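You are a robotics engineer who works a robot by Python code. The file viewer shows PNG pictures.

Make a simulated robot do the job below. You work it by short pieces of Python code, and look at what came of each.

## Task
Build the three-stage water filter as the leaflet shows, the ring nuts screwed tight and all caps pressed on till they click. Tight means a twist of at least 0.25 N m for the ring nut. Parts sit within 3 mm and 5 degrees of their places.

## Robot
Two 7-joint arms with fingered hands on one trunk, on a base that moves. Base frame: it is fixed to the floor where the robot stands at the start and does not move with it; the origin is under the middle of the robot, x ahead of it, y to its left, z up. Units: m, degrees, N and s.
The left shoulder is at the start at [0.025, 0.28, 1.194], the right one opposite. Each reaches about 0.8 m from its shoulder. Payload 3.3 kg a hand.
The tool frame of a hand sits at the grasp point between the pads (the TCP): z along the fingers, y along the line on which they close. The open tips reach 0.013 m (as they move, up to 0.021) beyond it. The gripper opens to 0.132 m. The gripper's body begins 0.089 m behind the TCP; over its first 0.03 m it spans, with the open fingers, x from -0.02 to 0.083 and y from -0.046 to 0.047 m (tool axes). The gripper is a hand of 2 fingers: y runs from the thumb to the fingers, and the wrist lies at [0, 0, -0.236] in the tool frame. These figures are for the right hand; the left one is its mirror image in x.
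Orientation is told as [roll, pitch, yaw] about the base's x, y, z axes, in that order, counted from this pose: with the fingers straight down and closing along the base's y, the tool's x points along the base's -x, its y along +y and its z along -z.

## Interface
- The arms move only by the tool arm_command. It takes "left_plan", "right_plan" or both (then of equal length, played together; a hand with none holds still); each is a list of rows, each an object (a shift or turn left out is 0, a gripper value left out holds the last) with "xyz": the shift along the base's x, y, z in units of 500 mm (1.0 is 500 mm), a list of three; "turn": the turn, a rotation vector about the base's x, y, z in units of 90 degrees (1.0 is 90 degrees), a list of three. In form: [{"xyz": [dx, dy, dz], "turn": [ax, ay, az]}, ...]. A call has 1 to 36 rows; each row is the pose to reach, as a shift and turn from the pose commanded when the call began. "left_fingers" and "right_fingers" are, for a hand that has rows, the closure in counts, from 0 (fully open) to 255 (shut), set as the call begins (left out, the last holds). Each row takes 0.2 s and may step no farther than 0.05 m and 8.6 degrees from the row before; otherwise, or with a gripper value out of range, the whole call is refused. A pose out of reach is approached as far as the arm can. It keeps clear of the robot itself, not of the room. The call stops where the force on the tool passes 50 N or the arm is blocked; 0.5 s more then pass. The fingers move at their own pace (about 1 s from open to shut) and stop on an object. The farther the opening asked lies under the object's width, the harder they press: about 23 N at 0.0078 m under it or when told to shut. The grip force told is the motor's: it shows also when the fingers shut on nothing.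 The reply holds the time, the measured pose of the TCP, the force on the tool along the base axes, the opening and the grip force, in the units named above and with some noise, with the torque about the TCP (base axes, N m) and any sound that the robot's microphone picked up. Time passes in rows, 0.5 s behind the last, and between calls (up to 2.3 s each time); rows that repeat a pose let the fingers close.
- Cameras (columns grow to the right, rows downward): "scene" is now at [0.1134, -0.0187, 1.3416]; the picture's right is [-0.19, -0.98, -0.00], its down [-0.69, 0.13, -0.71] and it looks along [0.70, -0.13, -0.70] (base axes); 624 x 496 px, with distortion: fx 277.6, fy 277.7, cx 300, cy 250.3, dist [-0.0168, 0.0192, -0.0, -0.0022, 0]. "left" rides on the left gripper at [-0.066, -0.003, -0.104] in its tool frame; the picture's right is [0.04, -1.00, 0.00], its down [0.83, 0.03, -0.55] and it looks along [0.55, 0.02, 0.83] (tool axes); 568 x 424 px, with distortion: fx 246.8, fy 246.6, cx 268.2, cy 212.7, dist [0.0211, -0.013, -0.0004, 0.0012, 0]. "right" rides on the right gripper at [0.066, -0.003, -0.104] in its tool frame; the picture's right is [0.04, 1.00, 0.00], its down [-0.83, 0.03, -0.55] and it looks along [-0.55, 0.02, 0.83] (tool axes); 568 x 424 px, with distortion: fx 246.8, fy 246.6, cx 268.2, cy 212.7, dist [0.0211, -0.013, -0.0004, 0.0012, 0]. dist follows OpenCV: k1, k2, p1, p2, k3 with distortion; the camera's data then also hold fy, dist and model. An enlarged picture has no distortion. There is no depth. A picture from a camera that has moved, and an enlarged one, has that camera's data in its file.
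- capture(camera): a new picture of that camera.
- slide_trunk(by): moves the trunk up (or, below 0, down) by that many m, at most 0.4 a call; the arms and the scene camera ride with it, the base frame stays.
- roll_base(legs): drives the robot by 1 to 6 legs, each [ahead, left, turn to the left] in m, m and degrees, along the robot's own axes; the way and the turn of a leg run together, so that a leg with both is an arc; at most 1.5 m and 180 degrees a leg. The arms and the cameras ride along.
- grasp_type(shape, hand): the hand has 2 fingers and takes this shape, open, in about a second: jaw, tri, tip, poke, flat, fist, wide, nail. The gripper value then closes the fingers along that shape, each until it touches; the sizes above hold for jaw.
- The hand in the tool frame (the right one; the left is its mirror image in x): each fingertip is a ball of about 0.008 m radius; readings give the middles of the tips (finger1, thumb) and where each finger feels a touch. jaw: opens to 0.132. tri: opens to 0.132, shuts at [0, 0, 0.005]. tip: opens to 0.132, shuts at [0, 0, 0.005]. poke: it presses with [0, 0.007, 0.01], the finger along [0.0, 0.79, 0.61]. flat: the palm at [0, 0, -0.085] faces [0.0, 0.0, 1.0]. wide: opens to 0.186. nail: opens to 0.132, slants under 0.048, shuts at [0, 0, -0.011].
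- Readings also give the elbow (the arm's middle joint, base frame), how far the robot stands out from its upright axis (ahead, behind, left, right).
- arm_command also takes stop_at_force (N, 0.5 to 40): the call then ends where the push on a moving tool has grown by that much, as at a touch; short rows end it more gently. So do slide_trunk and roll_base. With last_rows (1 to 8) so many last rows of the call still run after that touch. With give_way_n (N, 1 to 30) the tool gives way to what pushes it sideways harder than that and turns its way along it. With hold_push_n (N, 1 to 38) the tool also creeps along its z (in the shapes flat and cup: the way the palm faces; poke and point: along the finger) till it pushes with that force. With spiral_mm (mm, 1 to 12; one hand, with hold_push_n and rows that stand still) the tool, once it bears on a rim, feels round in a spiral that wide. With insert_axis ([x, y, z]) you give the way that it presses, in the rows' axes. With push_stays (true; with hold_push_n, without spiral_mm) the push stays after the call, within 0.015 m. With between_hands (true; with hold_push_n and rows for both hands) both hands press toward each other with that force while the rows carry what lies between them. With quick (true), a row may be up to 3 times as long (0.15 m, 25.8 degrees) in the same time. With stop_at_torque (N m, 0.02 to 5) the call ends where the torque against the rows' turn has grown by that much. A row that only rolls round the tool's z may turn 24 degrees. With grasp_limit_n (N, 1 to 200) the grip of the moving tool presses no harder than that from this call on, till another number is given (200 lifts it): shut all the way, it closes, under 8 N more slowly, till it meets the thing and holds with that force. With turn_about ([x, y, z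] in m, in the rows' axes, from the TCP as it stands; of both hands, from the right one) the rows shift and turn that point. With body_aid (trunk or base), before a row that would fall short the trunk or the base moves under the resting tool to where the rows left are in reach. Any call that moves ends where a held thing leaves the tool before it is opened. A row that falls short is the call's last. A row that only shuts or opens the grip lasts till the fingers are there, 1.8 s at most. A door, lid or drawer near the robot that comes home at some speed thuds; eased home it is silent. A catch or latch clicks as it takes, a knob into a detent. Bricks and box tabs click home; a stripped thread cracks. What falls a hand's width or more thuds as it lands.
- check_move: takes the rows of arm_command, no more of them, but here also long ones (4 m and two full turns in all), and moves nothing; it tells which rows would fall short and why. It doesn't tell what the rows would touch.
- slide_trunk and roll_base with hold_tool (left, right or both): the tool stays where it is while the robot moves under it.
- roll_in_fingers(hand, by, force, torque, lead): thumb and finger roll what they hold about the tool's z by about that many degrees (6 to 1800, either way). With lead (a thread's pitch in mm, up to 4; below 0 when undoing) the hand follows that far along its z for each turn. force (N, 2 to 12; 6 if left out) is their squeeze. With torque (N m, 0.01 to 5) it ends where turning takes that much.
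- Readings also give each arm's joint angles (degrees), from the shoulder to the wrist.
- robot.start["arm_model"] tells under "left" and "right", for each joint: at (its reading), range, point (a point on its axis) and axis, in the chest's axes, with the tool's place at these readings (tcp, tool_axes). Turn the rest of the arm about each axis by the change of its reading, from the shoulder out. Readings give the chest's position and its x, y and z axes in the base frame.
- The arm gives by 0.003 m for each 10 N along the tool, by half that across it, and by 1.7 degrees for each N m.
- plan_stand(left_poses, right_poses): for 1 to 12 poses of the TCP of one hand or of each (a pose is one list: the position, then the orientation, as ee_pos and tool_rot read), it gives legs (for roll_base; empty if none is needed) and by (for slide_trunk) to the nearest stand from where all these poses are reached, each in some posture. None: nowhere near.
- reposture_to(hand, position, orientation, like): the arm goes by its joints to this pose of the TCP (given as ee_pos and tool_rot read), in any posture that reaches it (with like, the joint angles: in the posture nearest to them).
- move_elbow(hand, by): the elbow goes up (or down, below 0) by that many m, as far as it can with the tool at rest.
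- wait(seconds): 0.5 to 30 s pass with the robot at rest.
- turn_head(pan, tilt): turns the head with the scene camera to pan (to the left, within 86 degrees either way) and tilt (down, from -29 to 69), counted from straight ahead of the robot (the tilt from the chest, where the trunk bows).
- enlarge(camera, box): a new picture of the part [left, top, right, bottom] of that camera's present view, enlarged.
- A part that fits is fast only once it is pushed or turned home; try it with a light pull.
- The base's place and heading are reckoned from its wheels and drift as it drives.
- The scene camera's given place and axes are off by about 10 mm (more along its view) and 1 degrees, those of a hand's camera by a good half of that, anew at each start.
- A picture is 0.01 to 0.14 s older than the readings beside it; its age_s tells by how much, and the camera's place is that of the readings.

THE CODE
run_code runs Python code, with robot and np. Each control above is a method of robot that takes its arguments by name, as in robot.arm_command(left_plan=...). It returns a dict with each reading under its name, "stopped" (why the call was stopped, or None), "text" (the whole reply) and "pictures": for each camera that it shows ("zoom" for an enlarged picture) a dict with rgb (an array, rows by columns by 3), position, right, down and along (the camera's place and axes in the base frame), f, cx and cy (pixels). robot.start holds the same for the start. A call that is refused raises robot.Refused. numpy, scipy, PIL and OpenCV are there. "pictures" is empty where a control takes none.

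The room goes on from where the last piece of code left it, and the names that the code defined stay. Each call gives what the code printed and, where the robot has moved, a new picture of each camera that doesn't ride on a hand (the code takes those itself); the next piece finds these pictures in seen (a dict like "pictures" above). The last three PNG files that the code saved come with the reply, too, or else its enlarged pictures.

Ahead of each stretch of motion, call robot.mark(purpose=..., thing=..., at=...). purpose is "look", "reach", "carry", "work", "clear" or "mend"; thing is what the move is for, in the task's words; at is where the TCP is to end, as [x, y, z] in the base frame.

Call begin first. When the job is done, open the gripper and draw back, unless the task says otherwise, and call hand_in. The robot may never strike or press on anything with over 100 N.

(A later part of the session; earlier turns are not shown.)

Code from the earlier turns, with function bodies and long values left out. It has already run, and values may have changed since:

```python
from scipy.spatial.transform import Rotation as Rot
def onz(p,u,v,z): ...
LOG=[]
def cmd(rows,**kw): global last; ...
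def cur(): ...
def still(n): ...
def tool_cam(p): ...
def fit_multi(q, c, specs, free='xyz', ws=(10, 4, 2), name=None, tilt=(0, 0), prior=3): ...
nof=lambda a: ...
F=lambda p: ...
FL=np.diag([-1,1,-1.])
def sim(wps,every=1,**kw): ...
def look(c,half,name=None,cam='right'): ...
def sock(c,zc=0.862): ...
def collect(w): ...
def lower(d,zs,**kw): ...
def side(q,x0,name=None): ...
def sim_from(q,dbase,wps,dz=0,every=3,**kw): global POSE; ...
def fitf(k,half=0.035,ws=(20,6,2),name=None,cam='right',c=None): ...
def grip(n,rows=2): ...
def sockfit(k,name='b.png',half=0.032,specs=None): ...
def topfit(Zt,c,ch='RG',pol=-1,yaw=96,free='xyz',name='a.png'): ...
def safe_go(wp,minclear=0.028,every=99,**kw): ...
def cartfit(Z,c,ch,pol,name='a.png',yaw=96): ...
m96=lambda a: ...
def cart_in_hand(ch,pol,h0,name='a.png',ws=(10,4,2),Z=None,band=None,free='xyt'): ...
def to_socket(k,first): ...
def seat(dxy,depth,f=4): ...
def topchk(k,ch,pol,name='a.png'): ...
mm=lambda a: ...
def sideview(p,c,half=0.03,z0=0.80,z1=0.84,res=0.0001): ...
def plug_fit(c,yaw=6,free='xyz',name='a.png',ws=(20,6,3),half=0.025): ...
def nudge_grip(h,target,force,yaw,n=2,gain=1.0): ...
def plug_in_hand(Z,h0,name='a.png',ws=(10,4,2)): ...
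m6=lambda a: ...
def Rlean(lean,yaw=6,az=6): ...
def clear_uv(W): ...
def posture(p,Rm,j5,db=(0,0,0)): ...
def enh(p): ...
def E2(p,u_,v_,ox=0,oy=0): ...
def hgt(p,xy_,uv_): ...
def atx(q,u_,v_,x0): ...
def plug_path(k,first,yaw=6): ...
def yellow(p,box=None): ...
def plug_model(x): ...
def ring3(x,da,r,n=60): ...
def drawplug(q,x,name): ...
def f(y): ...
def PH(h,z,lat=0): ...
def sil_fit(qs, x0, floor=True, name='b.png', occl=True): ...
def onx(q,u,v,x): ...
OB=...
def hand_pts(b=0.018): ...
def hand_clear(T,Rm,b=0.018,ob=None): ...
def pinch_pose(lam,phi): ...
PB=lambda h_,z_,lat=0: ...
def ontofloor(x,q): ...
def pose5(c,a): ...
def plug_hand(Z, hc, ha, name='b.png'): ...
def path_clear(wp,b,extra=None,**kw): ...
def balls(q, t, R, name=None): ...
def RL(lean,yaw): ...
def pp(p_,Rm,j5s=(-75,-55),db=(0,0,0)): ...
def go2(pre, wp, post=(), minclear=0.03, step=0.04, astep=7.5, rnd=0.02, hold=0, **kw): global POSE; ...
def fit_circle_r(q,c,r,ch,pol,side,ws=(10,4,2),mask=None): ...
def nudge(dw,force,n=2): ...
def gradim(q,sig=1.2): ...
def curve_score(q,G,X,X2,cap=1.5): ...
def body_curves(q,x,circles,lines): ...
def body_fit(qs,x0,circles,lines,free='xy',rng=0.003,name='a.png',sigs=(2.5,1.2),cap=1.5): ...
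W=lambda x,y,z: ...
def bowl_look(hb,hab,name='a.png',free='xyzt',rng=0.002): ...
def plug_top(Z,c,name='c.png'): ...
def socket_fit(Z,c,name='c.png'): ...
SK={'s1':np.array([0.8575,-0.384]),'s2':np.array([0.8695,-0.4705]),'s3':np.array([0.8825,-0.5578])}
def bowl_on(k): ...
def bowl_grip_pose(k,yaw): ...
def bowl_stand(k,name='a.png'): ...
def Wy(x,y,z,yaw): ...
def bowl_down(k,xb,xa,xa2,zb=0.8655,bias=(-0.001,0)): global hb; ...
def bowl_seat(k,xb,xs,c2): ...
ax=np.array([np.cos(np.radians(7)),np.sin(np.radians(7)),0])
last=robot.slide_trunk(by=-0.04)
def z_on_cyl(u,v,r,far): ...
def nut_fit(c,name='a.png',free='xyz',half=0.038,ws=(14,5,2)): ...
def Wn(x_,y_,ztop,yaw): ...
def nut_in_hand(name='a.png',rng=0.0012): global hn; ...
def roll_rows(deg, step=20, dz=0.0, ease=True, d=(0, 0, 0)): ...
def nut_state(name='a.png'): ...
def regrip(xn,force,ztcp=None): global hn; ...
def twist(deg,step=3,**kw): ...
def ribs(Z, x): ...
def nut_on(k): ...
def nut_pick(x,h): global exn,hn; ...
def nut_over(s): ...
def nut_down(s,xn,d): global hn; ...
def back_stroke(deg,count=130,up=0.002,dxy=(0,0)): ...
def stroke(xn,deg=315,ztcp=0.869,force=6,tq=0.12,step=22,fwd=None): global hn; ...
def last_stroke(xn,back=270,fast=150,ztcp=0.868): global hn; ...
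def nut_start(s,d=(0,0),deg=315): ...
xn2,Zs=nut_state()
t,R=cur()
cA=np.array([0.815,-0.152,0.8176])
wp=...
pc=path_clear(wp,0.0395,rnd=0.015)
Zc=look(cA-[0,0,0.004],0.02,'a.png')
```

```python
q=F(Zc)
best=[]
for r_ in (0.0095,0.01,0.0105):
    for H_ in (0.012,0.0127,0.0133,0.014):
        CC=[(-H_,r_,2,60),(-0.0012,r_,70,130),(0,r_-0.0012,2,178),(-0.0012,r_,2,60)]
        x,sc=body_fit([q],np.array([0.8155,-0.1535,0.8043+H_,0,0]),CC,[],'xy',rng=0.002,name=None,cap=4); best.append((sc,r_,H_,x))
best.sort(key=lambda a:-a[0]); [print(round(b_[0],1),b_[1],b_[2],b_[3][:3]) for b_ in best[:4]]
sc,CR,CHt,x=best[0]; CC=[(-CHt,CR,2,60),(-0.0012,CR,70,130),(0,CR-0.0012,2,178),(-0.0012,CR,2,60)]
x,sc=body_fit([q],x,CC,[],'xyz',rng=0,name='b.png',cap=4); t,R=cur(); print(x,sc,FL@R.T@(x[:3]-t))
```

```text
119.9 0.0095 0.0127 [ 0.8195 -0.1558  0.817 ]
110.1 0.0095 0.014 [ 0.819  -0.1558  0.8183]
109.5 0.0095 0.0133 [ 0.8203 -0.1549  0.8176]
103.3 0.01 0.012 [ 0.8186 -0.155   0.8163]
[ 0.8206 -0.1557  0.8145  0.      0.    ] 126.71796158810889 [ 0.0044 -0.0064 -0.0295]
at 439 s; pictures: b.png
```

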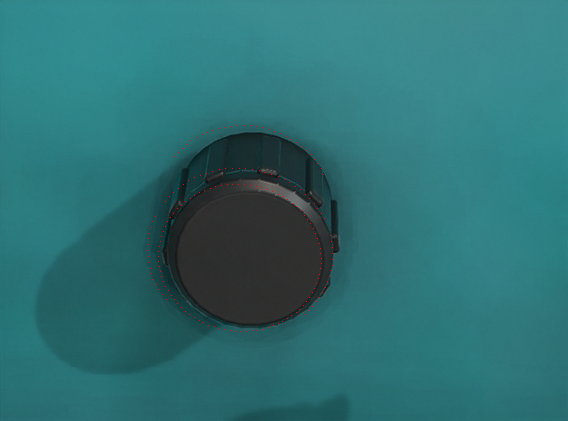

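```python
c0_=onz(q,251,258,0.817); print(c0_)
cb_,rb_,e,P1=fit_circle_r(q,[c0_[0],c0_[1],0.8043],0.009,'G',1,'near',ws=(12,5,2),mask=lambda a:np.abs(np.sin(a-0.12))<0.8); print('foot',cb_,rb_,e,len(P1))
best=[]
for r_ in (0.0085,0.0088,0.009,0.0093):
    for H_ in (0.012,0.0125,0.013,0.0135,0.014):
        CC=[(-H_,r_,2,60),(-0.001,r_,70,130),(0,r_-0.001,2,178),(-0.001,r_,2,60)]
        x,sc=body_fit([q],np.array([c0_[0],c0_[1],0.8043+H_,0,0]),CC,[],'xy',rng=0.0012,name=None,cap=4); best.append((sc,r_,H_,x))
best.sort(key=lambda a:-a[0]); [print(round(b_[0],1),b_[1],b_[2],b_[3][:3]) for b_ in best[:5]]
sc,CR,CHt,x=best[0]; CC=[(-CHt,CR,2,60),(-0.001,CR,70,130),(0,CR-0.001,2,178),(-0.001,CR,2,60)]
x,sc=body_fit([q],x,CC,[],'xy',rng=0,name='b.png',cap=4); t,R=cur(); print(x,sc,FL@R.T@(x[:3]-t))
```

```text
[ 0.819  -0.1546  0.817 ]
foot [ 0.8191 -0.1547  0.8043] 0.008405175197541774 0.09394488965581299 22
157.4 0.0085 0.0125 [ 0.8194 -0.1546  0.8168]
157.2 0.0085 0.013 [ 0.8192 -0.1546  0.8173]
152.8 0.0085 0.0135 [ 0.8191 -0.1547  0.8178]
148.3 0.0085 0.012 [ 0.8194 -0.1546  0.8163]
143.1 0.0085 0.014 [ 0.8189 -0.1547  0.8183]
[ 0.8194 -0.1546  0.8168  0.      0.    ] 157.43140028179153 [ 0.0033 -0.0052 -0.0272]
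at 439 s; pictures: b.png
```

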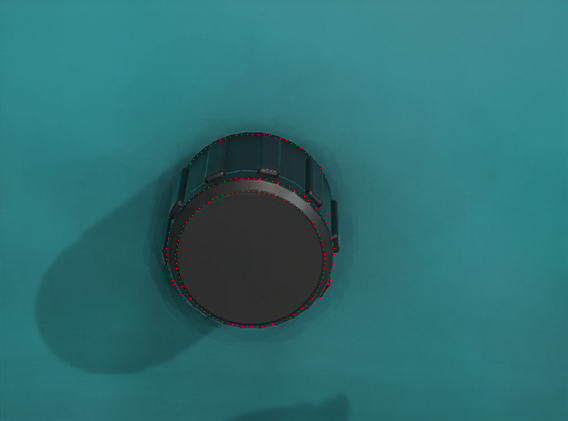

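```python
def cap_curves(r_,H_): return [(-H_,r_,2,60),(-0.001,r_,70,130),(0,r_-0.001,2,178),(-0.001,r_,2,60)]
def cap_fit(c,r_=0.0085,H_=0.0128,free='xy',rng=0.002,name='a.png',half=0.02,tilt=(0,0)):
    Z=look(np.array(c)-[0,0,0.004],half); x,sc=body_fit([F(Z)],np.r_[c[:3],tilt],cap_curves(r_,H_),[],free,rng=rng,name=name,cap=4); t,R=cur(); h=FL@R.T@(x[:3]-t)
    print('cap top',x[:3],np.degrees(x[3:]).round(1),round(sc),'in tool',h.round(4),'TCP',t); return x,h,Z
CG=np.array([0.0003,0.0002])
t,R=cur(); x[2]=0.8171; h=FL@R.T@(x[:3]-t); d=R@FL@np.r_[h[:2]-CG,0]; D=t[2]-0.823
lower(d[:2],[0.004,0.012,D-0.002,D],right_fingers=200)
x,h,Zc=cap_fit(x[:3]); t,R=cur(); d=R@FL@np.r_[h[:2]-CG,0]
lower(d[:2],[0.001,0.002,0.003,0.004,0.005,0.006,0.007],stop_at_force=2)
x,h,Zc=cap_fit(x[:3]); print(last['right_fingertips'],last.get('right_touch'))
```

```text
t 440.7 pos [ 0.8189 -0.1562  0.8239] rot [0.3, -0.1, 6.8] F [0.4, 0.3, -0.1] T [-0.05, -0.01, 0.0] gap 0.024 gf 0.0
   q [63.9, 80.6, -75.6, 51.9, -76.8, 4.4, 54.9] elbow uv [ 0.259 -0.421  1.174] stopped None
   > right joints allow a turn about the tool's z of: [120.0, -230.0]
cap top [ 0.8183 -0.1562  0.8171] [0. 0.] 158 in tool [ 0.0007 -0.0001 -0.0073] TCP [ 0.8176 -0.1562  0.8244]
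t 442.9 pos [ 0.8199 -0.1579  0.8179] rot [0.3, -0.1, 6.8] F [0.2, 0.0, -0.1] T [0.02, -0.03, 0.0] gap 0.0288 gf 0.0
   q [62.8, 80.1, -75.9, 51.2, -75.6, 5.1, 54.7] elbow uv [ 0.259 -0.42   1.172] stopped stopped in row 7 (right hand): the force on the tool changed by as much as was asked; the commanded pose now lies on the row's line, as far along as the tool got
   > right joints allow a turn about the tool's z of: [120.0, -230.0]
   > stopped in row 7 (right hand): the force on the tool changed by as much as was asked; the commanded pose now lies on the row's line, as far along as the tool got
cap top [ 0.818  -0.1556  0.8171] [0. 0.] 153 in tool [-0.0012  0.0009  0.0007] TCP [ 0.8193 -0.1564  0.8164]
[[0.0002, 0.0224, 0.0051], [-0.0002, -0.023, 0.005]] None
at 443 s; pictures: scene, a.png
```

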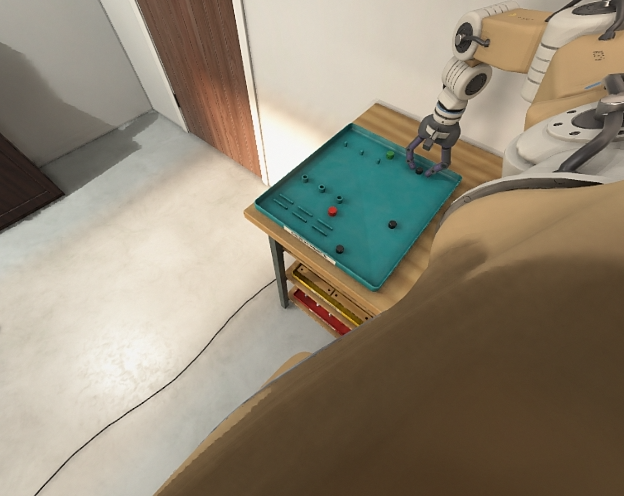

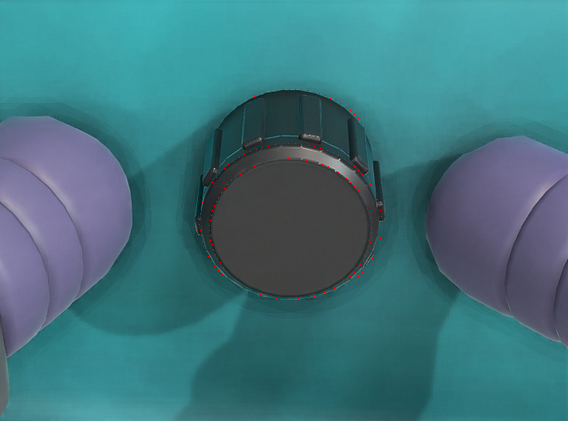

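```python
x,h,Zc=cap_fit(x[:3],free='xyz',rng=0.001)
t,R=cur(); qt=tool_cam(Zc); bb=balls(F(Zc),t,R,'b.png'); Bm=np.mean([onz(qt,u[0],u[1],-ft[2]) for (u,r_),ft in zip(bb,last['right_fingertips'])],0); print('balls',Bm)
d=R@FL@np.r_[(h-Bm)[:2],0]+[0,0,0.0003]; print(d); assert np.linalg.norm(d)<0.003
nudge(d,3,3); print(last['right_fingertips'],last.get('right_touch'))
x,h,Zc=cap_fit(x[:3],free='xyz',rng=0.001,name='c.png')
```

```text
cap top [ 0.8189 -0.1556  0.8156] [0. 0.] 167 in tool [-0.0003  0.0009 -0.0008] TCP [ 0.8193 -0.1564  0.8164]
balls [ 0.0006 -0.0001 -0.0051]
[-0.001   0.0009  0.0003]
t 443.9 pos [ 0.8193 -0.1567  0.819 ] rot [0.3, -0.1, 6.8] F [-0.3, -1.2, 1.0] T [-0.02, 0.01, 0.03] gap 0.0126 gf 2.9
   q [62.9, 80.0, -75.8, 51.3, -75.7, 4.9, 54.9] elbow uv [ 0.257 -0.42   1.175] stopped None
   > right_mean force: [-0.02, -0.26, 0.28]
   > right_touch: [[0.0005, 0.0088, 0.0052], [-0.0003, -0.0108, 0.0079]]
   > right joints allow a turn about the tool's z of: [120.0, -230.0]
[[0.0004, 0.0157, 0.0046], [0.0, -0.0147, 0.0051]] [[0.0005, 0.0088, 0.0052], [-0.0003, -0.0108, 0.0079]]
cap top [ 0.8193 -0.1548  0.8156] [0. 0.] 164 in tool [ 0.0015  0.0004 -0.0028] TCP [ 0.8179 -0.1553  0.8184]
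at 444 s; pictures: scene, a.png, b.png, c.png
```

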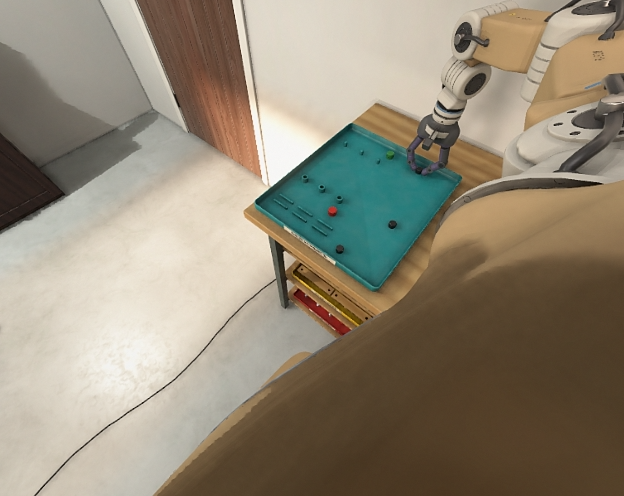

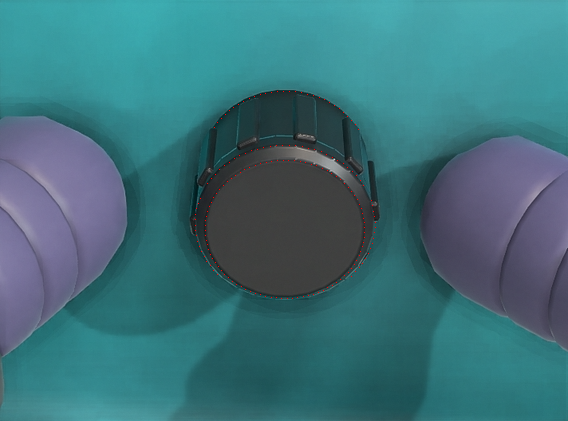

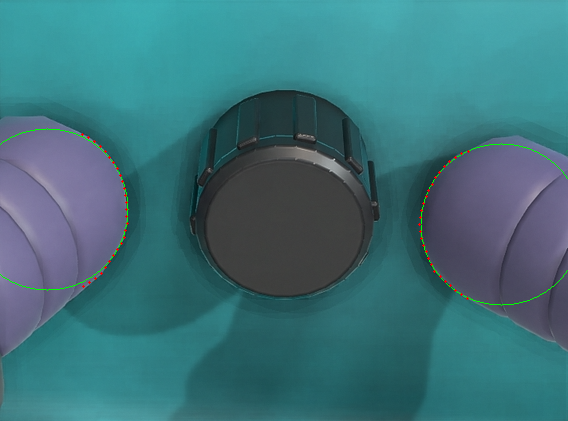

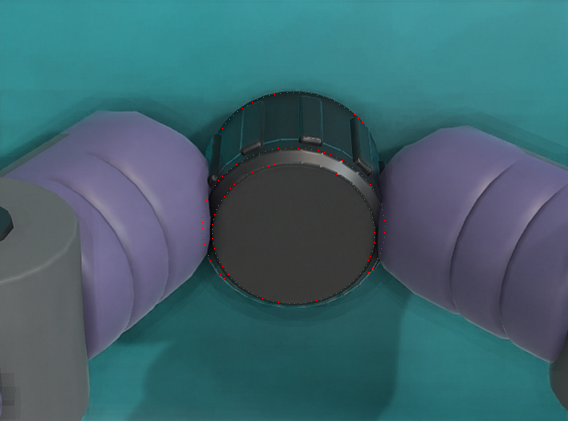

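```python
s=SK['s3']; OB.pop('capA',None)
robot.mark(purpose="carry",thing="first black cap onto the third bowl",at=[s[0],s[1],0.962])
h0=h.copy(); lower([0,0],[-0.004,-0.014,-0.026])
t,R=cur(); x,h,Zc=cap_fit(t+R@FL@h0,free='xyz',rng=0.001,name='c.png'); print(h-h0,last['right_fingertips'],last.get('right_touch'))
hn=FL@(h+[-0.0007,0,0.0012]); exc=[np.r_[hn+[0,0,0.013],0.009]]
wp=[Wn(0.805,-0.235,0.853,7),Wn(0.79,-0.33,0.89,7),Wn(0.803,-0.46,0.925,7),Wn(0.83,-0.535,0.962,7),Wn(0.85,-0.553,0.979,7),Wn(s[0],s[1],0.977,7)]
print(path_clear(wp,0.0155,exc,rnd=0.015,step=0.036)); o=sim(wp,rnd=0.015,step=0.036,every=2)
```

```text
t 444.9 pos [ 0.8182 -0.1575  0.8436] rot [0.4, -0.1, 6.8] F [0.4, 0.0, -0.1] T [0.0, 0.03, -0.04] gap 0.0129 gf 2.8
   q [66.7, 82.1, -73.9, 53.6, -80.7, 2.4, 54.8] elbow uv [ 0.262 -0.424  1.181] stopped None
   > right_touch: [[0.0007, 0.0088, 0.0046], [-0.0006, -0.0073, 0.0043]]
   > right joints allow a turn about the tool's z of: [120.0, -230.0]
cap top [ 0.8188 -0.1553  0.8429] [0. 0.] 151 in tool [ 0.0006  0.0004 -0.0005] TCP [ 0.8182 -0.1557  0.8434]
[-0.0008 -0.      0.0023] [[0.0004, 0.0157, 0.0046], [-0.0002, -0.014, 0.0046]] [[0.0007, 0.0088, 0.0046], [-0.0006, -0.0073, 0.0043]]
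{'s3': (0.0103, 13), 'part-s3': (0.0132, 13), 's3k': (0.0079, 14), 'part-s3k': (0.007, 14)}
0 [ 64.  87. -74.  62. -78.   4.  59.] 0.0 [0.163 0.364 0.091] [ 0.265 -0.451  1.192]
2 [ 61. 102. -80.  82. -71.   9.  66.] 0.0 [0.131 0.313 0.084] [ 0.259 -0.517  1.225]
4 [ 62. 115. -84.  94. -69.  10.  65.] 0.0 [0.109 0.255 0.095] [ 0.239 -0.573  1.254]
6 [ 63. 126. -87.  99. -67.  13.  59.] 0.0 [0.101 0.212 0.114] [ 0.211 -0.617  1.275]
8 [ 63. 135. -90.  97. -66.  17.  49.] 0.0 [0.096 0.182 0.105] [ 0.183 -0.647  1.292]
10 [ 60. 139. -93.  88. -66.  24.  37.] 0.0 [0.082 0.163 0.115] [ 0.166 -0.657  1.307]
12 [ 55. 138. -97.  72. -65.  35.  24.] 0.0 [0.062 0.16  0.143] [ 0.172 -0.644  1.319]
14 [  49.  126. -106.   49.  -62.   51.   17.] 0.0 [0.068 0.202 0.13 ] [ 0.212 -0.602  1.298]
15 min clear [0.062 0.158 0.084] every row is in reach
at 445 s; pictures: scene, c.png
```

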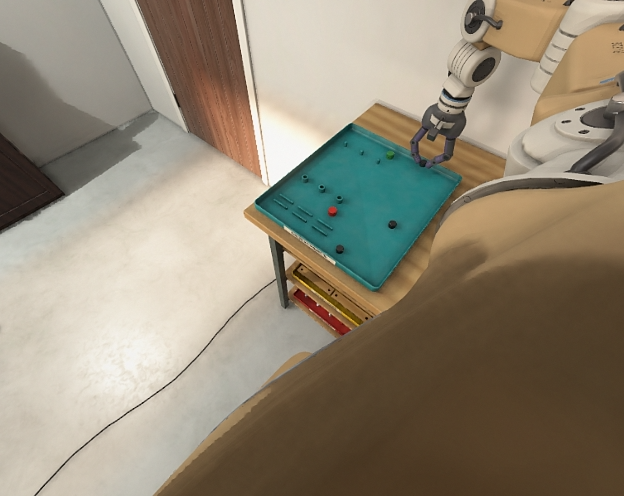

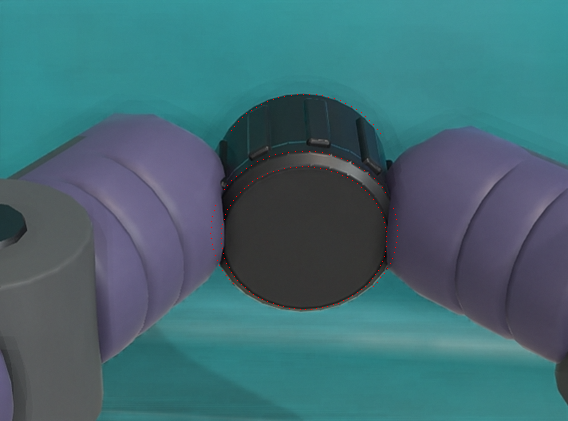

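```python
hn=FL@np.array([0.0006,0.0004,-0.0009])
wp=[Wn(0.805,-0.235,0.853,7),Wn(0.79,-0.33,0.89,7),Wn(0.803,-0.46,0.925,7),Wn(0.83,-0.535,0.962,7),Wn(0.85,-0.553,0.979,7),Wn(s[0],s[1],0.977,7)]
go2([],wp,rnd=0.015,step=0.036,minclear=0.04)
print(last['right_fingertips'],last.get('right_touch'))
t,R=cur(); Zc=look(t+[0,0,-0.018],0.028,'a.png')
```

```text
rows 15 min clear [0.061 0.158 0.084] err 0.0 end q [  49.  126. -106.   49.  -62.   51.   16.] every row is in reach
t 448.7 pos [ 0.8818 -0.5586  0.9799] rot [-0.5, 0.2, 6.8] F [0.4, 0.3, -0.7] T [0.02, 0.0, -0.01] gap 0.013 gf 2.8
   q [48.8, 126.1, -105.1, 50.1, -62.8, 49.7, 16.7] elbow uv [ 0.21  -0.602  1.3  ] stopped None
   > right_touch: [[0.0003, 0.0096, 0.0032], [0.0001, -0.0079, 0.0041]]
   > right joints allow a turn about the tool's z of: [180.0, -260.0]
[[0.0004, 0.0157, 0.0046], [-0.0002, -0.014, 0.0046]] [[0.0003, 0.0096, 0.0032], [0.0001, -0.0079, 0.0041]]
at 449 s; pictures: scene, a.png
```

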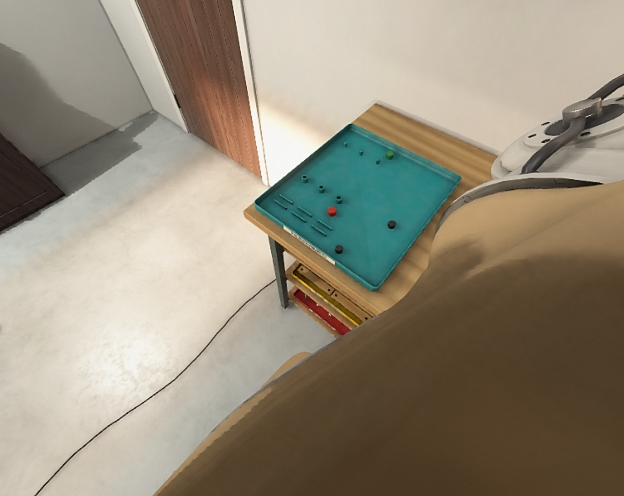

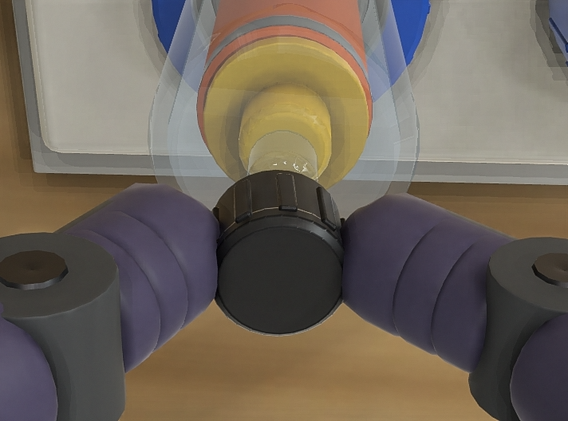

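```python
def cap_over(s,r_=0.0085,H_=0.0128):
    t,R=cur(); Z=look(t+[0,0,-0.016],0.022); t,R=cur(); q=F(Z)
    xc,sc=body_fit([q],np.r_[t+R@hn,0,0],[(-H_,r_,2,62),(0,r_-0.001,2,60),(0,r_-0.001,125,178),(-0.001,r_,2,55)],[],'xyt',rng=0.001,name='a.png',cap=4)
    bot=xc[:3]+Rot.from_rotvec([xc[3],xc[4],0]).apply([0,0,-H_])
    Zb=look([s[0],s[1],0.942],0.026)
    xn_,sc2=body_fit([q,F(Zb)],np.array([s[0],s[1],0.8575,0,0]),[(0.0895,0.005,2,85)],[(0.0897,0.005,0.097,0.005,12),(0.055,0.020,0.081,0.020,20),(0.055,0.017,0.081,0.017,12)],'xy',rng=0.003,name='b.png')
    ch='G' if s[1]<-0.52 else 'Y'
    xa,e2_,n2=fit_multi(F(Zb),np.array([s[0],s[1],0.9315]),[(-0.003,0.013,ch,-1,'near'),(0,0.013,ch,-1,'far',lambda a:np.abs(np.sin(a-0.1))>0.8)],'xyz',ws=(10,5,3))
    print('cap top',xc[:3],'tilt',np.degrees(xc[3:]).round(1),'bottom',bot,'in tool',(FL@R.T@(xc[:3]-t)).round(4),'| nipple',xn_[:2],'plug',xa[:3],round(e2_,2),'| d',(xn_[:2]-bot[:2]).round(4)); return xc,bot,xn_,xa
xc,bot,xn_,xa=cap_over(s)
```

```text
cap top [ 0.883  -0.5586  0.9779] tilt [-0.5  0.3] bottom [ 0.883  -0.5587  0.9651] in tool [ 0.0013  0.0005 -0.0009] | nipple [ 0.8815 -0.5589] plug [ 0.8824 -0.5588  0.9301] 0.24 | d [-0.0015 -0.0002]
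at 449 s; pictures: a.png, b.png
```

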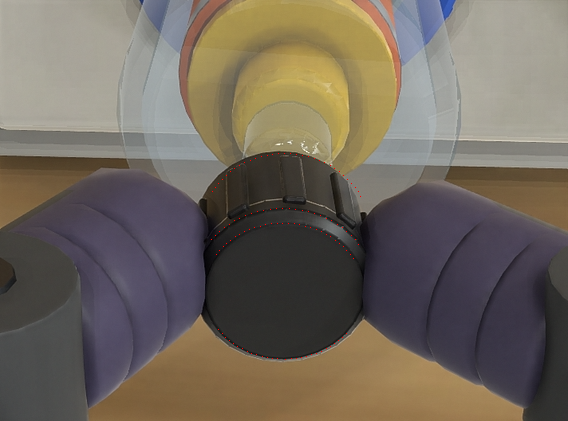

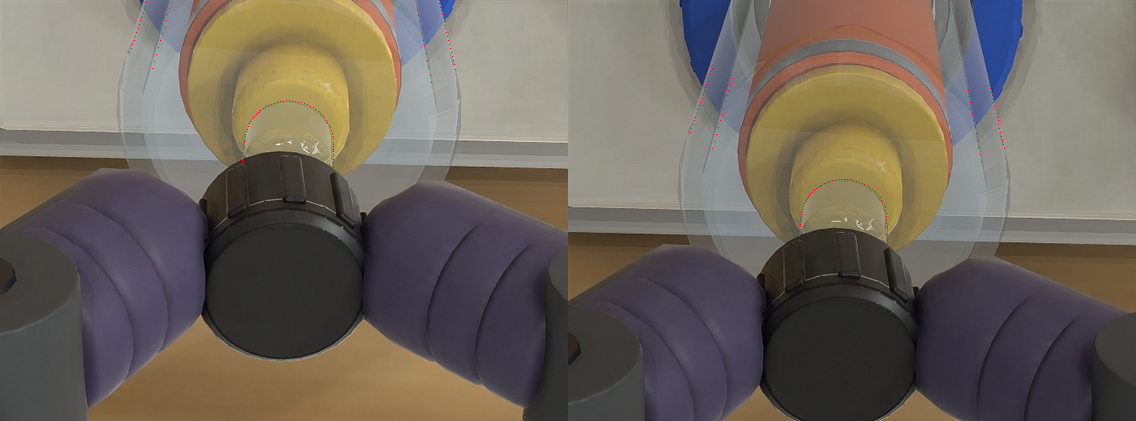

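```python
t,R=cur(); hn=R.T@(xc[:3]-t)
r=lower([-0.0009,-0.0002],[0.003,0.006,0.008,0.010,0.012,0.014,0.016,0.018,0.020],stop_at_force=2.5)
def cap_state(r_=0.0085,H_=0.0128,name='a.png'):
    t,R=cur(); Z=look(t+[0,0,-0.010],0.022,'b.png'); t,R=cur(); q=F(Z)
    xc,sc=body_fit([q],np.r_[t+R@hn,0,0],[(-H_,r_,2,62),(0,r_-0.001,2,60),(0,r_-0.001,125,178),(-0.001,r_,2,55)],[],'xyt',rng=0.002,name=name,cap=4)
    print('TCP',t,'cap top',xc[:3],'tilt',np.degrees(xc[3:]).round(1),'in tool',(FL@R.T@(xc[:3]-t)).round(4),last['right_fingertips']); return xc,Z
xc,Zc=cap_state()
```

```text
t 451.1 pos [ 0.8806 -0.5586  0.9626] rot [-0.4, 0.1, 6.8] F [0.2, 0.3, -0.2] T [-0.01, 0.0, -0.01] gap 0.0135 gf 3.0
   q [52.4, 126.1, -106.1, 51.7, -62.2, 46.2, 17.7] elbow uv [ 0.207 -0.608  1.295] stopped stopped in row 9 (right hand): the force on the tool changed by as much as was asked; the commanded pose now lies on the row's line, as far along as the tool got
   > right_touch: [[0.0001, 0.0083, 0.0037], [0.0002, -0.0077, 0.0031]]
   > right joints allow a turn about the tool's z of: [170.0, -260.0]
   > stopped in row 9 (right hand): the force on the tool changed by as much as was asked; the commanded pose now lies on the row's line, as far along as the tool got
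TCP [ 0.8814 -0.5589  0.961 ] cap top [ 0.8829 -0.5584  0.9601] tilt [-2.4 -0.5] in tool [ 0.0015  0.0003 -0.0009] [[0.0006, 0.0135, 0.0045], [-0.0002, -0.014, 0.0046]]
at 451 s; pictures: scene, b.png, a.png
```

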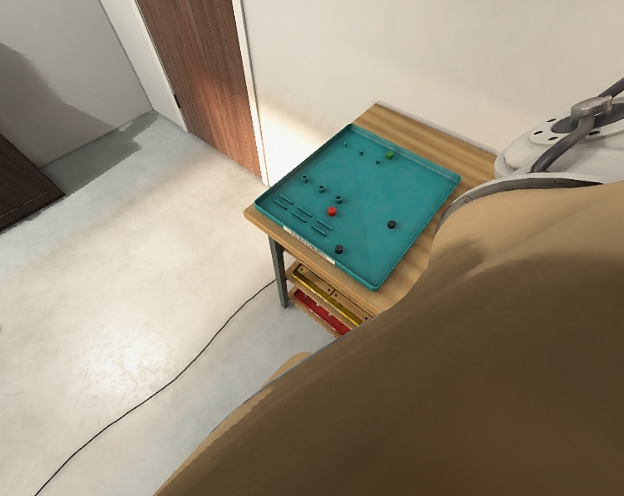

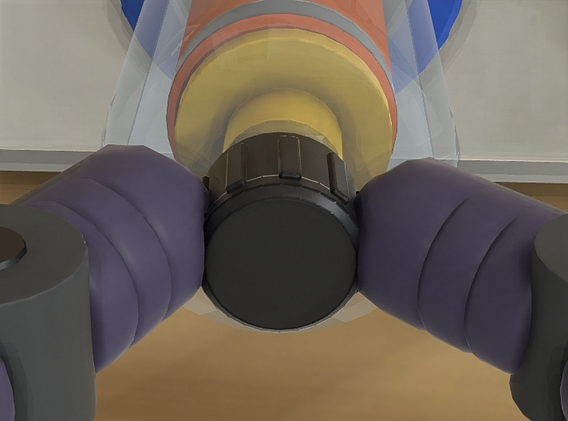

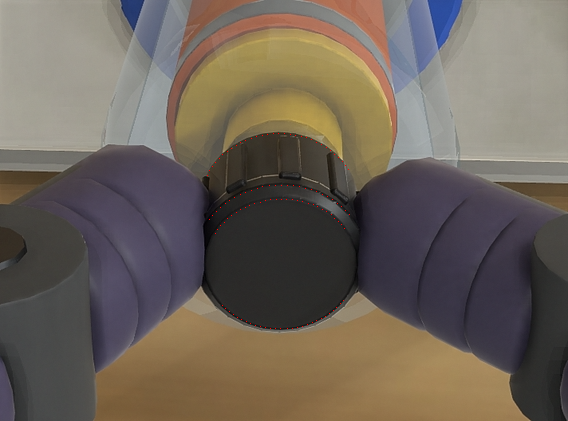

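```python
import inspect
r_=cap_state()
```

```text
TCP [ 0.8814 -0.5589  0.961 ] cap top [ 0.8828 -0.5585  0.9601] tilt [-3.1 -0.6] in tool [ 0.0015  0.0003 -0.0009] [[0.0006, 0.0135, 0.0045], [-0.0002, -0.014, 0.0046]]
at 451 s; pictures: b.png, a.png
```

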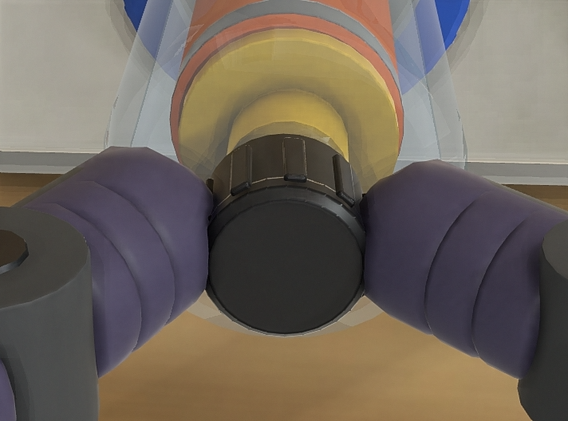

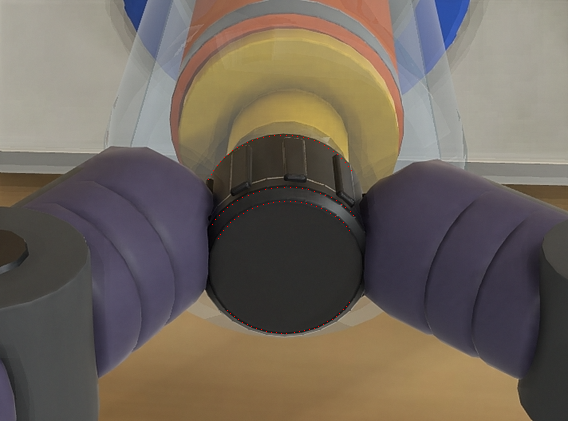

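```python
robot.mark(purpose='work',thing='press the first black cap on till it clicks',at=[0.881,-0.559,0.959])
r=cmd(still(8),right_fingers=255,grasp_limit_n=15,hold_push_n=12)
print(r['text'][r['text'].find('right_ee_pos'):])
r_=cap_state()
```

```text
t 452.9 pos [ 0.8807 -0.5597  0.9603] rot [-0.7, 0.1, 6.7] F [-0.3, 0.0, 12.5] T [-0.06, -0.02, 0.0] gap 0.0132 gf 15.2
   q [52.8, 125.7, -106.7, 51.1, -61.9, 46.1, 17.8] elbow uv [ 0.21  -0.606  1.292] stopped None
   > right_mean force: [0.64, 0.29, 10.4]
   > right_touch: [[0.0003, 0.009, 0.0067], [-0.0001, -0.0114, 0.0084]]
   > right joints allow a turn about the tool's z of: [170.0, -260.0]
right_ee_pos: [0.8807, -0.5597, 0.9603]
right_tool_rot: [-0.7, 0.1, 6.7]
right_wrist_force: [-0.3, 0.0, 12.5]
right_mean force: [0.64, 0.29, 10.4]
right_wrist_torque: [-0.06, -0.02, 0.0]
right_finger_gap: 0.0132
right_finger_force: 15.2
right_shape: jaw
right_fingertips: [[0.0005, 0.0134, 0.0041], [-0.0008, -0.0128, 0.0042]]
right_touch: [[0.0003, 0.009, 0.0067], [-0.0001, -0.0114, 0.0084]]
right_joint angles: [52.8, 125.7, -106.7, 51.1, -61.9, 46.1, 17.8]
right_elbow: [0.6609, -0.5028, 1.292]
right joints allow a turn about the tool's z of: [170.0, -260.0]
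trunk travel left (down, up): [-0.487, 0.274]
robot x, y, heading: [0.1294, -0.4121, 90.7]
stands out: [0.517, 0.282, 0.338, 0.797]
chest position: [0.1306, -0.4066, 1.2059]
chest axes: [[-0.0068, 0.9997, -0.0244], [-1.0, -0.0068, 0.0014], [0.0012, 0.0244, 0.9997]]
head pan, tilt: [-45.0, 58.0]
stops so far: 1
TCP [ 0.8808 -0.5581  0.9606] cap top [ 0.8828 -0.5575  0.9597] tilt [-1.4 -1.9] in tool [ 0.0021  0.0003 -0.0009] [[0.0005, 0.0134, 0.0041], [-0.0008, -0.0128, 0.0042]]
at 453 s; pictures: scene, b.png, a.png
```

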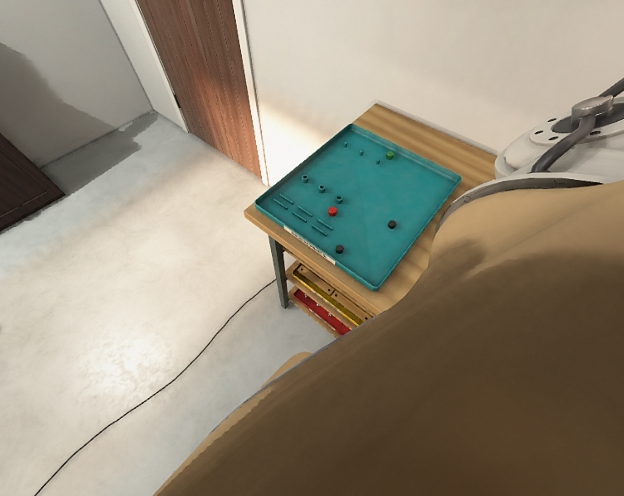

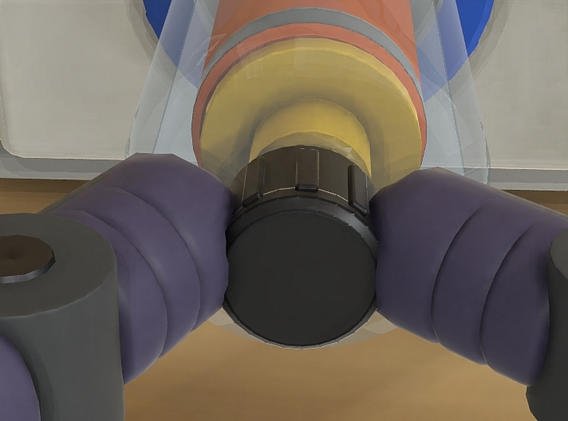

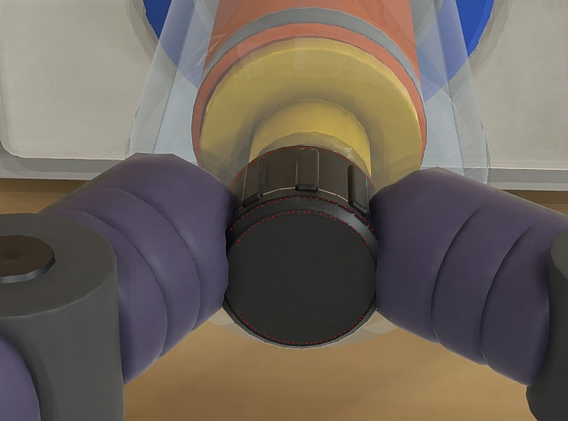

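```python
for i,l in enumerate(LOG):
    tx=l.get('text','')
    for ln in tx.split('\n'):
        if any(w in ln.lower() for w in ('sound','click','thud','heard','microphone','crack')): print(i,l.get('time'),ln)
print(len(LOG),[k for k in last.keys()])
t,R=cur(); Z=look(t+[0,0,-0.010],0.022,'b.png'); t,R=cur(); q=F(Z)
xc,sc=body_fit([q],np.r_[t+R@hn,0,0],[(-0.0128,0.0085,2,62),(0,0.0075,2,60),(0,0.0075,125,178),(-0.001,0.0085,2,55)],[],'xyz',rng=0.002,name='a.png',cap=4)
print(xc,t)
```

```text
188 ['stopped', 'text', 'time', 'left_ee_pos', 'left_tool_rot', 'left_wrist_force', 'left_mean force', 'left_wrist_torque', 'left_finger_gap', 'left_finger_force', 'left_shape', 'left_fingertips', 'left_joint angles', 'left_elbow', 'right_ee_pos', 'right_tool_rot', 'right_wrist_force', 'right_mean force', 'right_wrist_torque', 'right_finger_gap', 'right_finger_force', 'right_shape', 'right_fingertips', 'right_touch', 'right_joint angles', 'right_elbow', "right joints allow a turn about the tool's z of", 'trunk travel left (down, up)', 'robot x, y, heading', 'stands out', 'chest position', 'chest axes', 'head pan, tilt', 'stops so far', 'pictures']
[ 0.882  -0.5579  0.9615  0.      0.    ] [ 0.8808 -0.5581  0.9606]
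at 453 s; pictures: b.png, a.png
```

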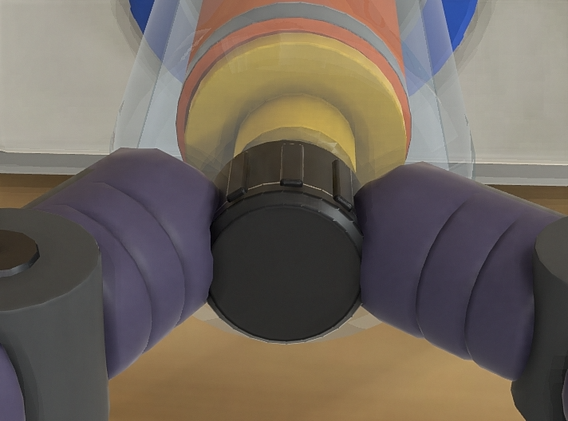

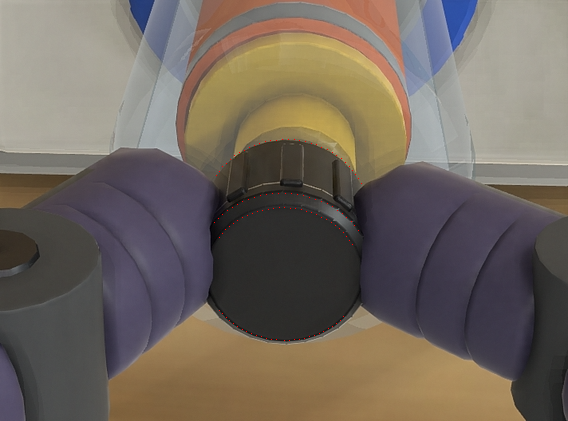

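```python
robot.mark(purpose='work',thing='press the first black cap on till it clicks, with the shut fingertips on its top',at=[0.882,-0.558,0.972])
r=cmd([{'xyz':[0,0,0.002/0.5]},{'xyz':[0,0,0.005/0.5]},{'xyz':[0.0005/0.5,0,0.013/0.5]},{'xyz':[0.001/0.5,0,0.021/0.5]}],right_fingers=212)
t,R=cur(); Z=look([s[0],s[1],0.957],0.022,'b.png'); t,R=cur(); q=F(Z)
xc,sc=body_fit([q],np.r_[0.8825,-0.558,0.961,0,0],cap_curves(0.0085,0.0128),[],'xyz',rng=0.002,name='a.png',cap=4)
print(xc,t,(FL@R.T@(xc[:3]-t)).round(4),last['right_fingertips'])
```

```text
t 454.3 pos [ 0.8819 -0.5594  0.9773] rot [-0.5, 0.1, 6.9] F [-0.2, -0.4, 0.0] T [0.0, -0.01, 0.01] gap 0.0227 gf 0.0
   q [49.6, 126.4, -104.8, 51.0, -62.9, 48.4, 17.1] elbow uv [ 0.208 -0.604  1.303] stopped None
   > right joints allow a turn about the tool's z of: [170.0, -260.0]
[ 0.8819 -0.5589  0.9626  0.      0.    ] [ 0.8809 -0.5583  0.9772] [ 0.0009 -0.0006 -0.0146] [[0.0001, 0.0181, 0.0049], [-0.0006, -0.0198, 0.0043]]
at 454 s; pictures: scene, b.png, a.png
```

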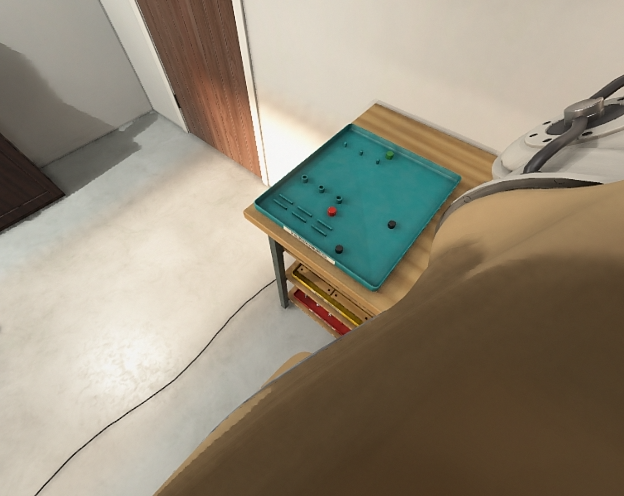

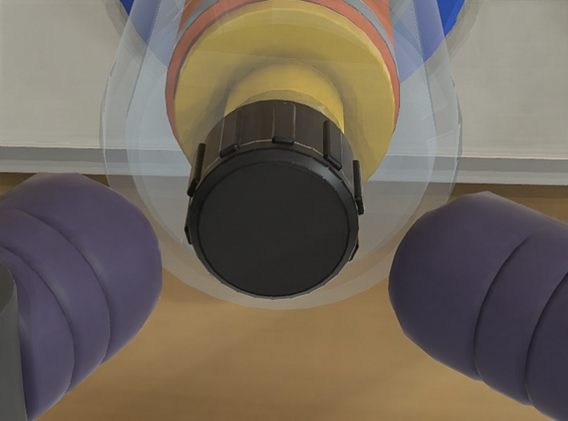

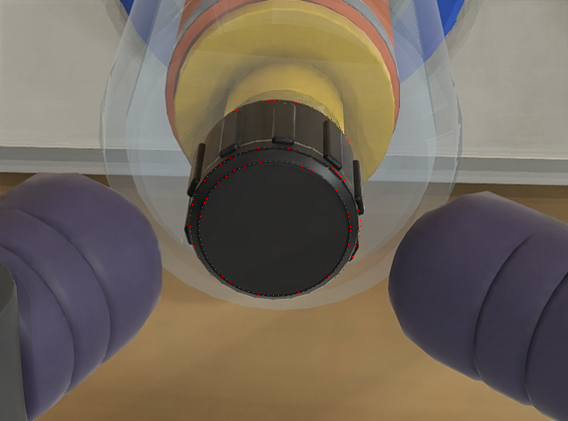

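```python
r=cmd(still(10),right_fingers=255,grasp_limit_n=15,hold_push_n=20)
print(r['right_fingertips'])
t,R=cur(); Z=look([s[0],s[1],0.957],0.022,'b.png'); t,R=cur(); print(t)
```

```text
t 457.2 pos [ 0.8806 -0.5597  0.9738] rot [-0.6, -0.2, 6.8] F [1.2, 0.9, 20.3] T [0.0, -0.02, 0.03] gap 0.0 gf 5.1
   q [50.4, 125.9, -105.9, 50.2, -62.2, 48.4, 17.2] elbow uv [ 0.211 -0.606  1.294] stopped None
   > right_mean force: [1.32, 0.45, 17.29]
   > right_touch: [[-0.0004, 0.0037, 0.0106], [0.0001, -0.005, 0.0105]]
   > right joints allow a turn about the tool's z of: [170.0, -260.0]
   > heard: snap
[[-0.0002, 0.0067, 0.0044], [0.0001, -0.0069, 0.0034]]
[ 0.88   -0.5598  0.9729]
at 457 s; pictures: scene, b.png
```

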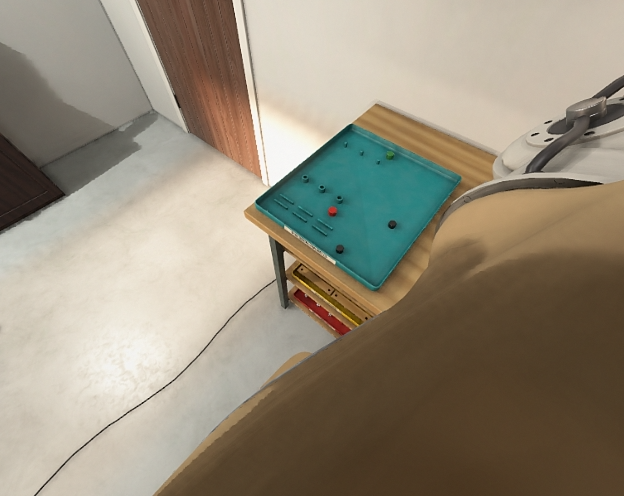

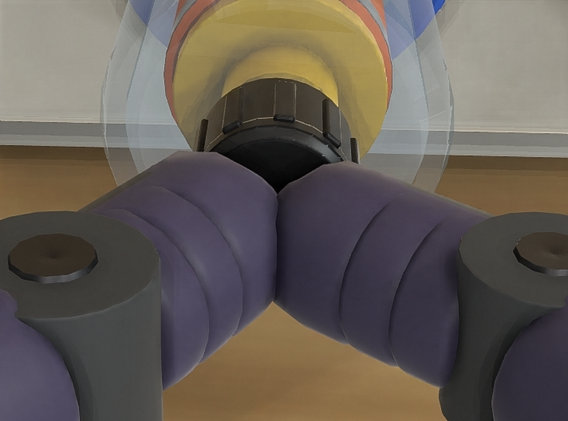

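```python
robot.mark(purpose='work',thing='check the first black cap with a light pull',at=[0.882,-0.558,0.963])
r=cmd([{'xyz':[0.0005/0.5,0.0005/0.5,0.008/0.5]}])
t0=np.array(r['right_ee_pos'])
r=cmd([{'xyz':[0,0,0]},{'xyz':[0,0,-0.004/0.5]},{'xyz':[0,0,-0.0115/0.5]}],right_fingers=212,stop_at_force=3)
t,R=cur(); Z=look([s[0],s[1],0.957],0.022,'b.png'); t,R=cur(); q=F(Z)
xc,sc=body_fit([q],np.r_[0.8825,-0.558,0.960,0,0],cap_curves(0.0085,0.0128),[],'xyz',rng=0.002,name='a.png',cap=4)
print(xc,t,(FL@R.T@(xc[:3]-t)).round(4),last['right_fingertips'])
```

```text
t 457.9 pos [ 0.8824 -0.5594  0.976 ] rot [-0.5, 0.1, 6.8] F [0.0, -0.6, 1.2] T [-0.05, -0.03, -0.01] gap 0.0 gf 5.2
   q [49.7, 126.0, -105.3, 50.5, -62.6, 48.6, 17.1] elbow uv [ 0.212 -0.605  1.297] stopped None
   > right joints allow a turn about the tool's z of: [170.0, -260.0]
t 459.7 pos [ 0.8809 -0.557   0.9629] rot [-0.5, 0.0, 6.9] F [0.0, -0.1, -0.1] T [-0.01, 0.0, 0.0] gap 0.0217 gf 0.0
   q [52.3, 125.9, -106.1, 51.5, -62.1, 46.4, 17.8] elbow uv [ 0.209 -0.606  1.292] stopped None
   > right joints allow a turn about the tool's z of: [170.0, -260.0]
[ 0.8815 -0.5585  0.9607  0.      0.    ] [ 0.8815 -0.557   0.9614] [-0.0002 -0.0015 -0.0007] [[0.0007, 0.0193, 0.0053], [-0.0003, -0.0186, 0.0056]]
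at 460 s; pictures: scene, b.png, a.png
```

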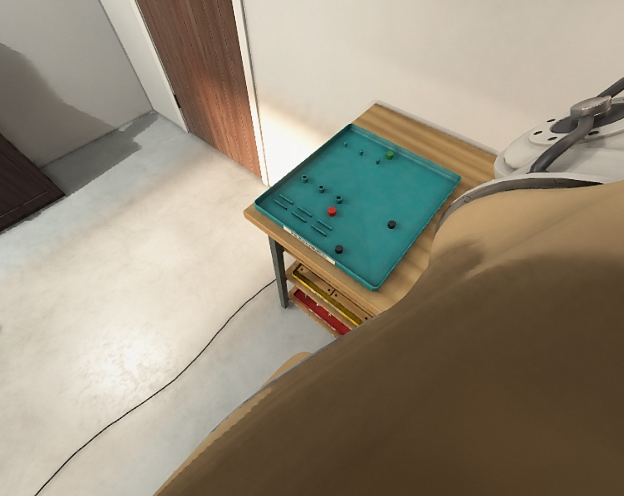

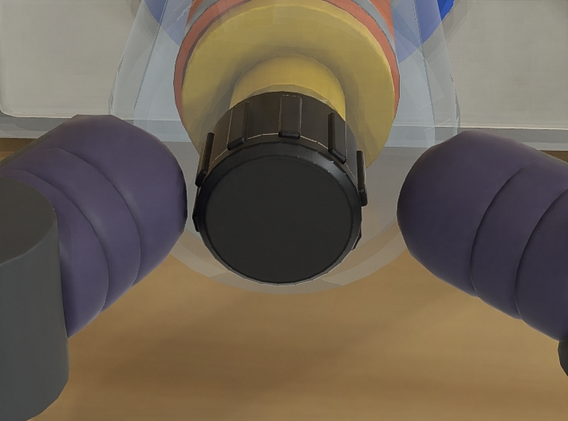

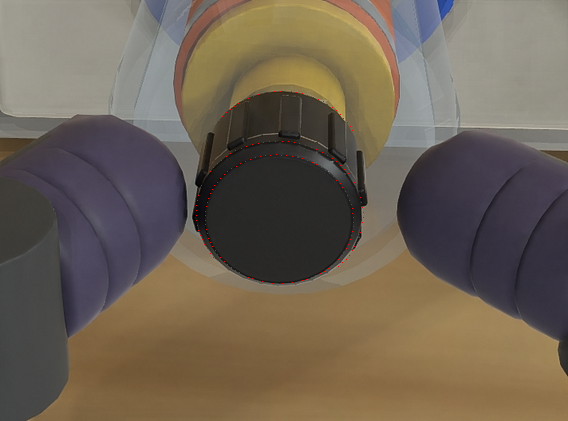

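```python
r=nudge([0,-0.0014,0],3,2)
r=cmd([{'xyz':[0,0,0.001/0.5]},{'xyz':[0,0,0.002/0.5]},{'xyz':[0,0,0.002/0.5]}])
t,R=cur(); Z=look([s[0],s[1],0.957],0.022,'b.png'); t,R=cur(); q=F(Z)
xc,sc=body_fit([q],np.r_[0.8825,-0.558,0.960,0,0],cap_curves(0.0085,0.0128),[],'xyz',rng=0.002,name=None,cap=4)
print(xc,t,(FL@R.T@(xc[:3]-t)).round(4),last['right_fingertips'])
```

```text
t 460.5 pos [ 0.8811 -0.5595  0.9636] rot [-0.5, 0.0, 6.9] F [-0.9, 1.9, 0.5] T [-0.02, -0.01, -0.01] gap 0.0127 gf 3.2
   q [52.2, 125.8, -106.5, 51.0, -61.9, 46.8, 17.6] elbow uv [ 0.209 -0.606  1.292] stopped None
   > right_touch: [[-0.0004, 0.0088, 0.0053], [0.0, -0.0083, 0.0045]]
   > right joints allow a turn about the tool's z of: [180.0, -260.0]
t 461.2 pos [ 0.8801 -0.559   0.9635] rot [-0.6, 0.0, 6.9] F [0.3, 0.8, -1.0] T [0.0, 0.02, 0.03] gap 0.0107 gf 2.8
   q [52.0, 126.1, -106.2, 51.4, -62.1, 46.7, 17.6] elbow uv [ 0.211 -0.607  1.294] stopped None
   > right_touch: [[-0.0001, 0.0092, 0.0064], [0.0004, -0.0083, 0.0052]]
   > right joints allow a turn about the tool's z of: [170.0, -260.0]
[ 0.8819 -0.559   0.9603  0.      0.    ] [ 0.882  -0.5591  0.9623] [-0.0001  0.0001 -0.0019] [[0.0007, 0.0151, 0.0052], [-0.0007, -0.0155, 0.0053]]
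at 461 s; pictures: scene, b.png
```

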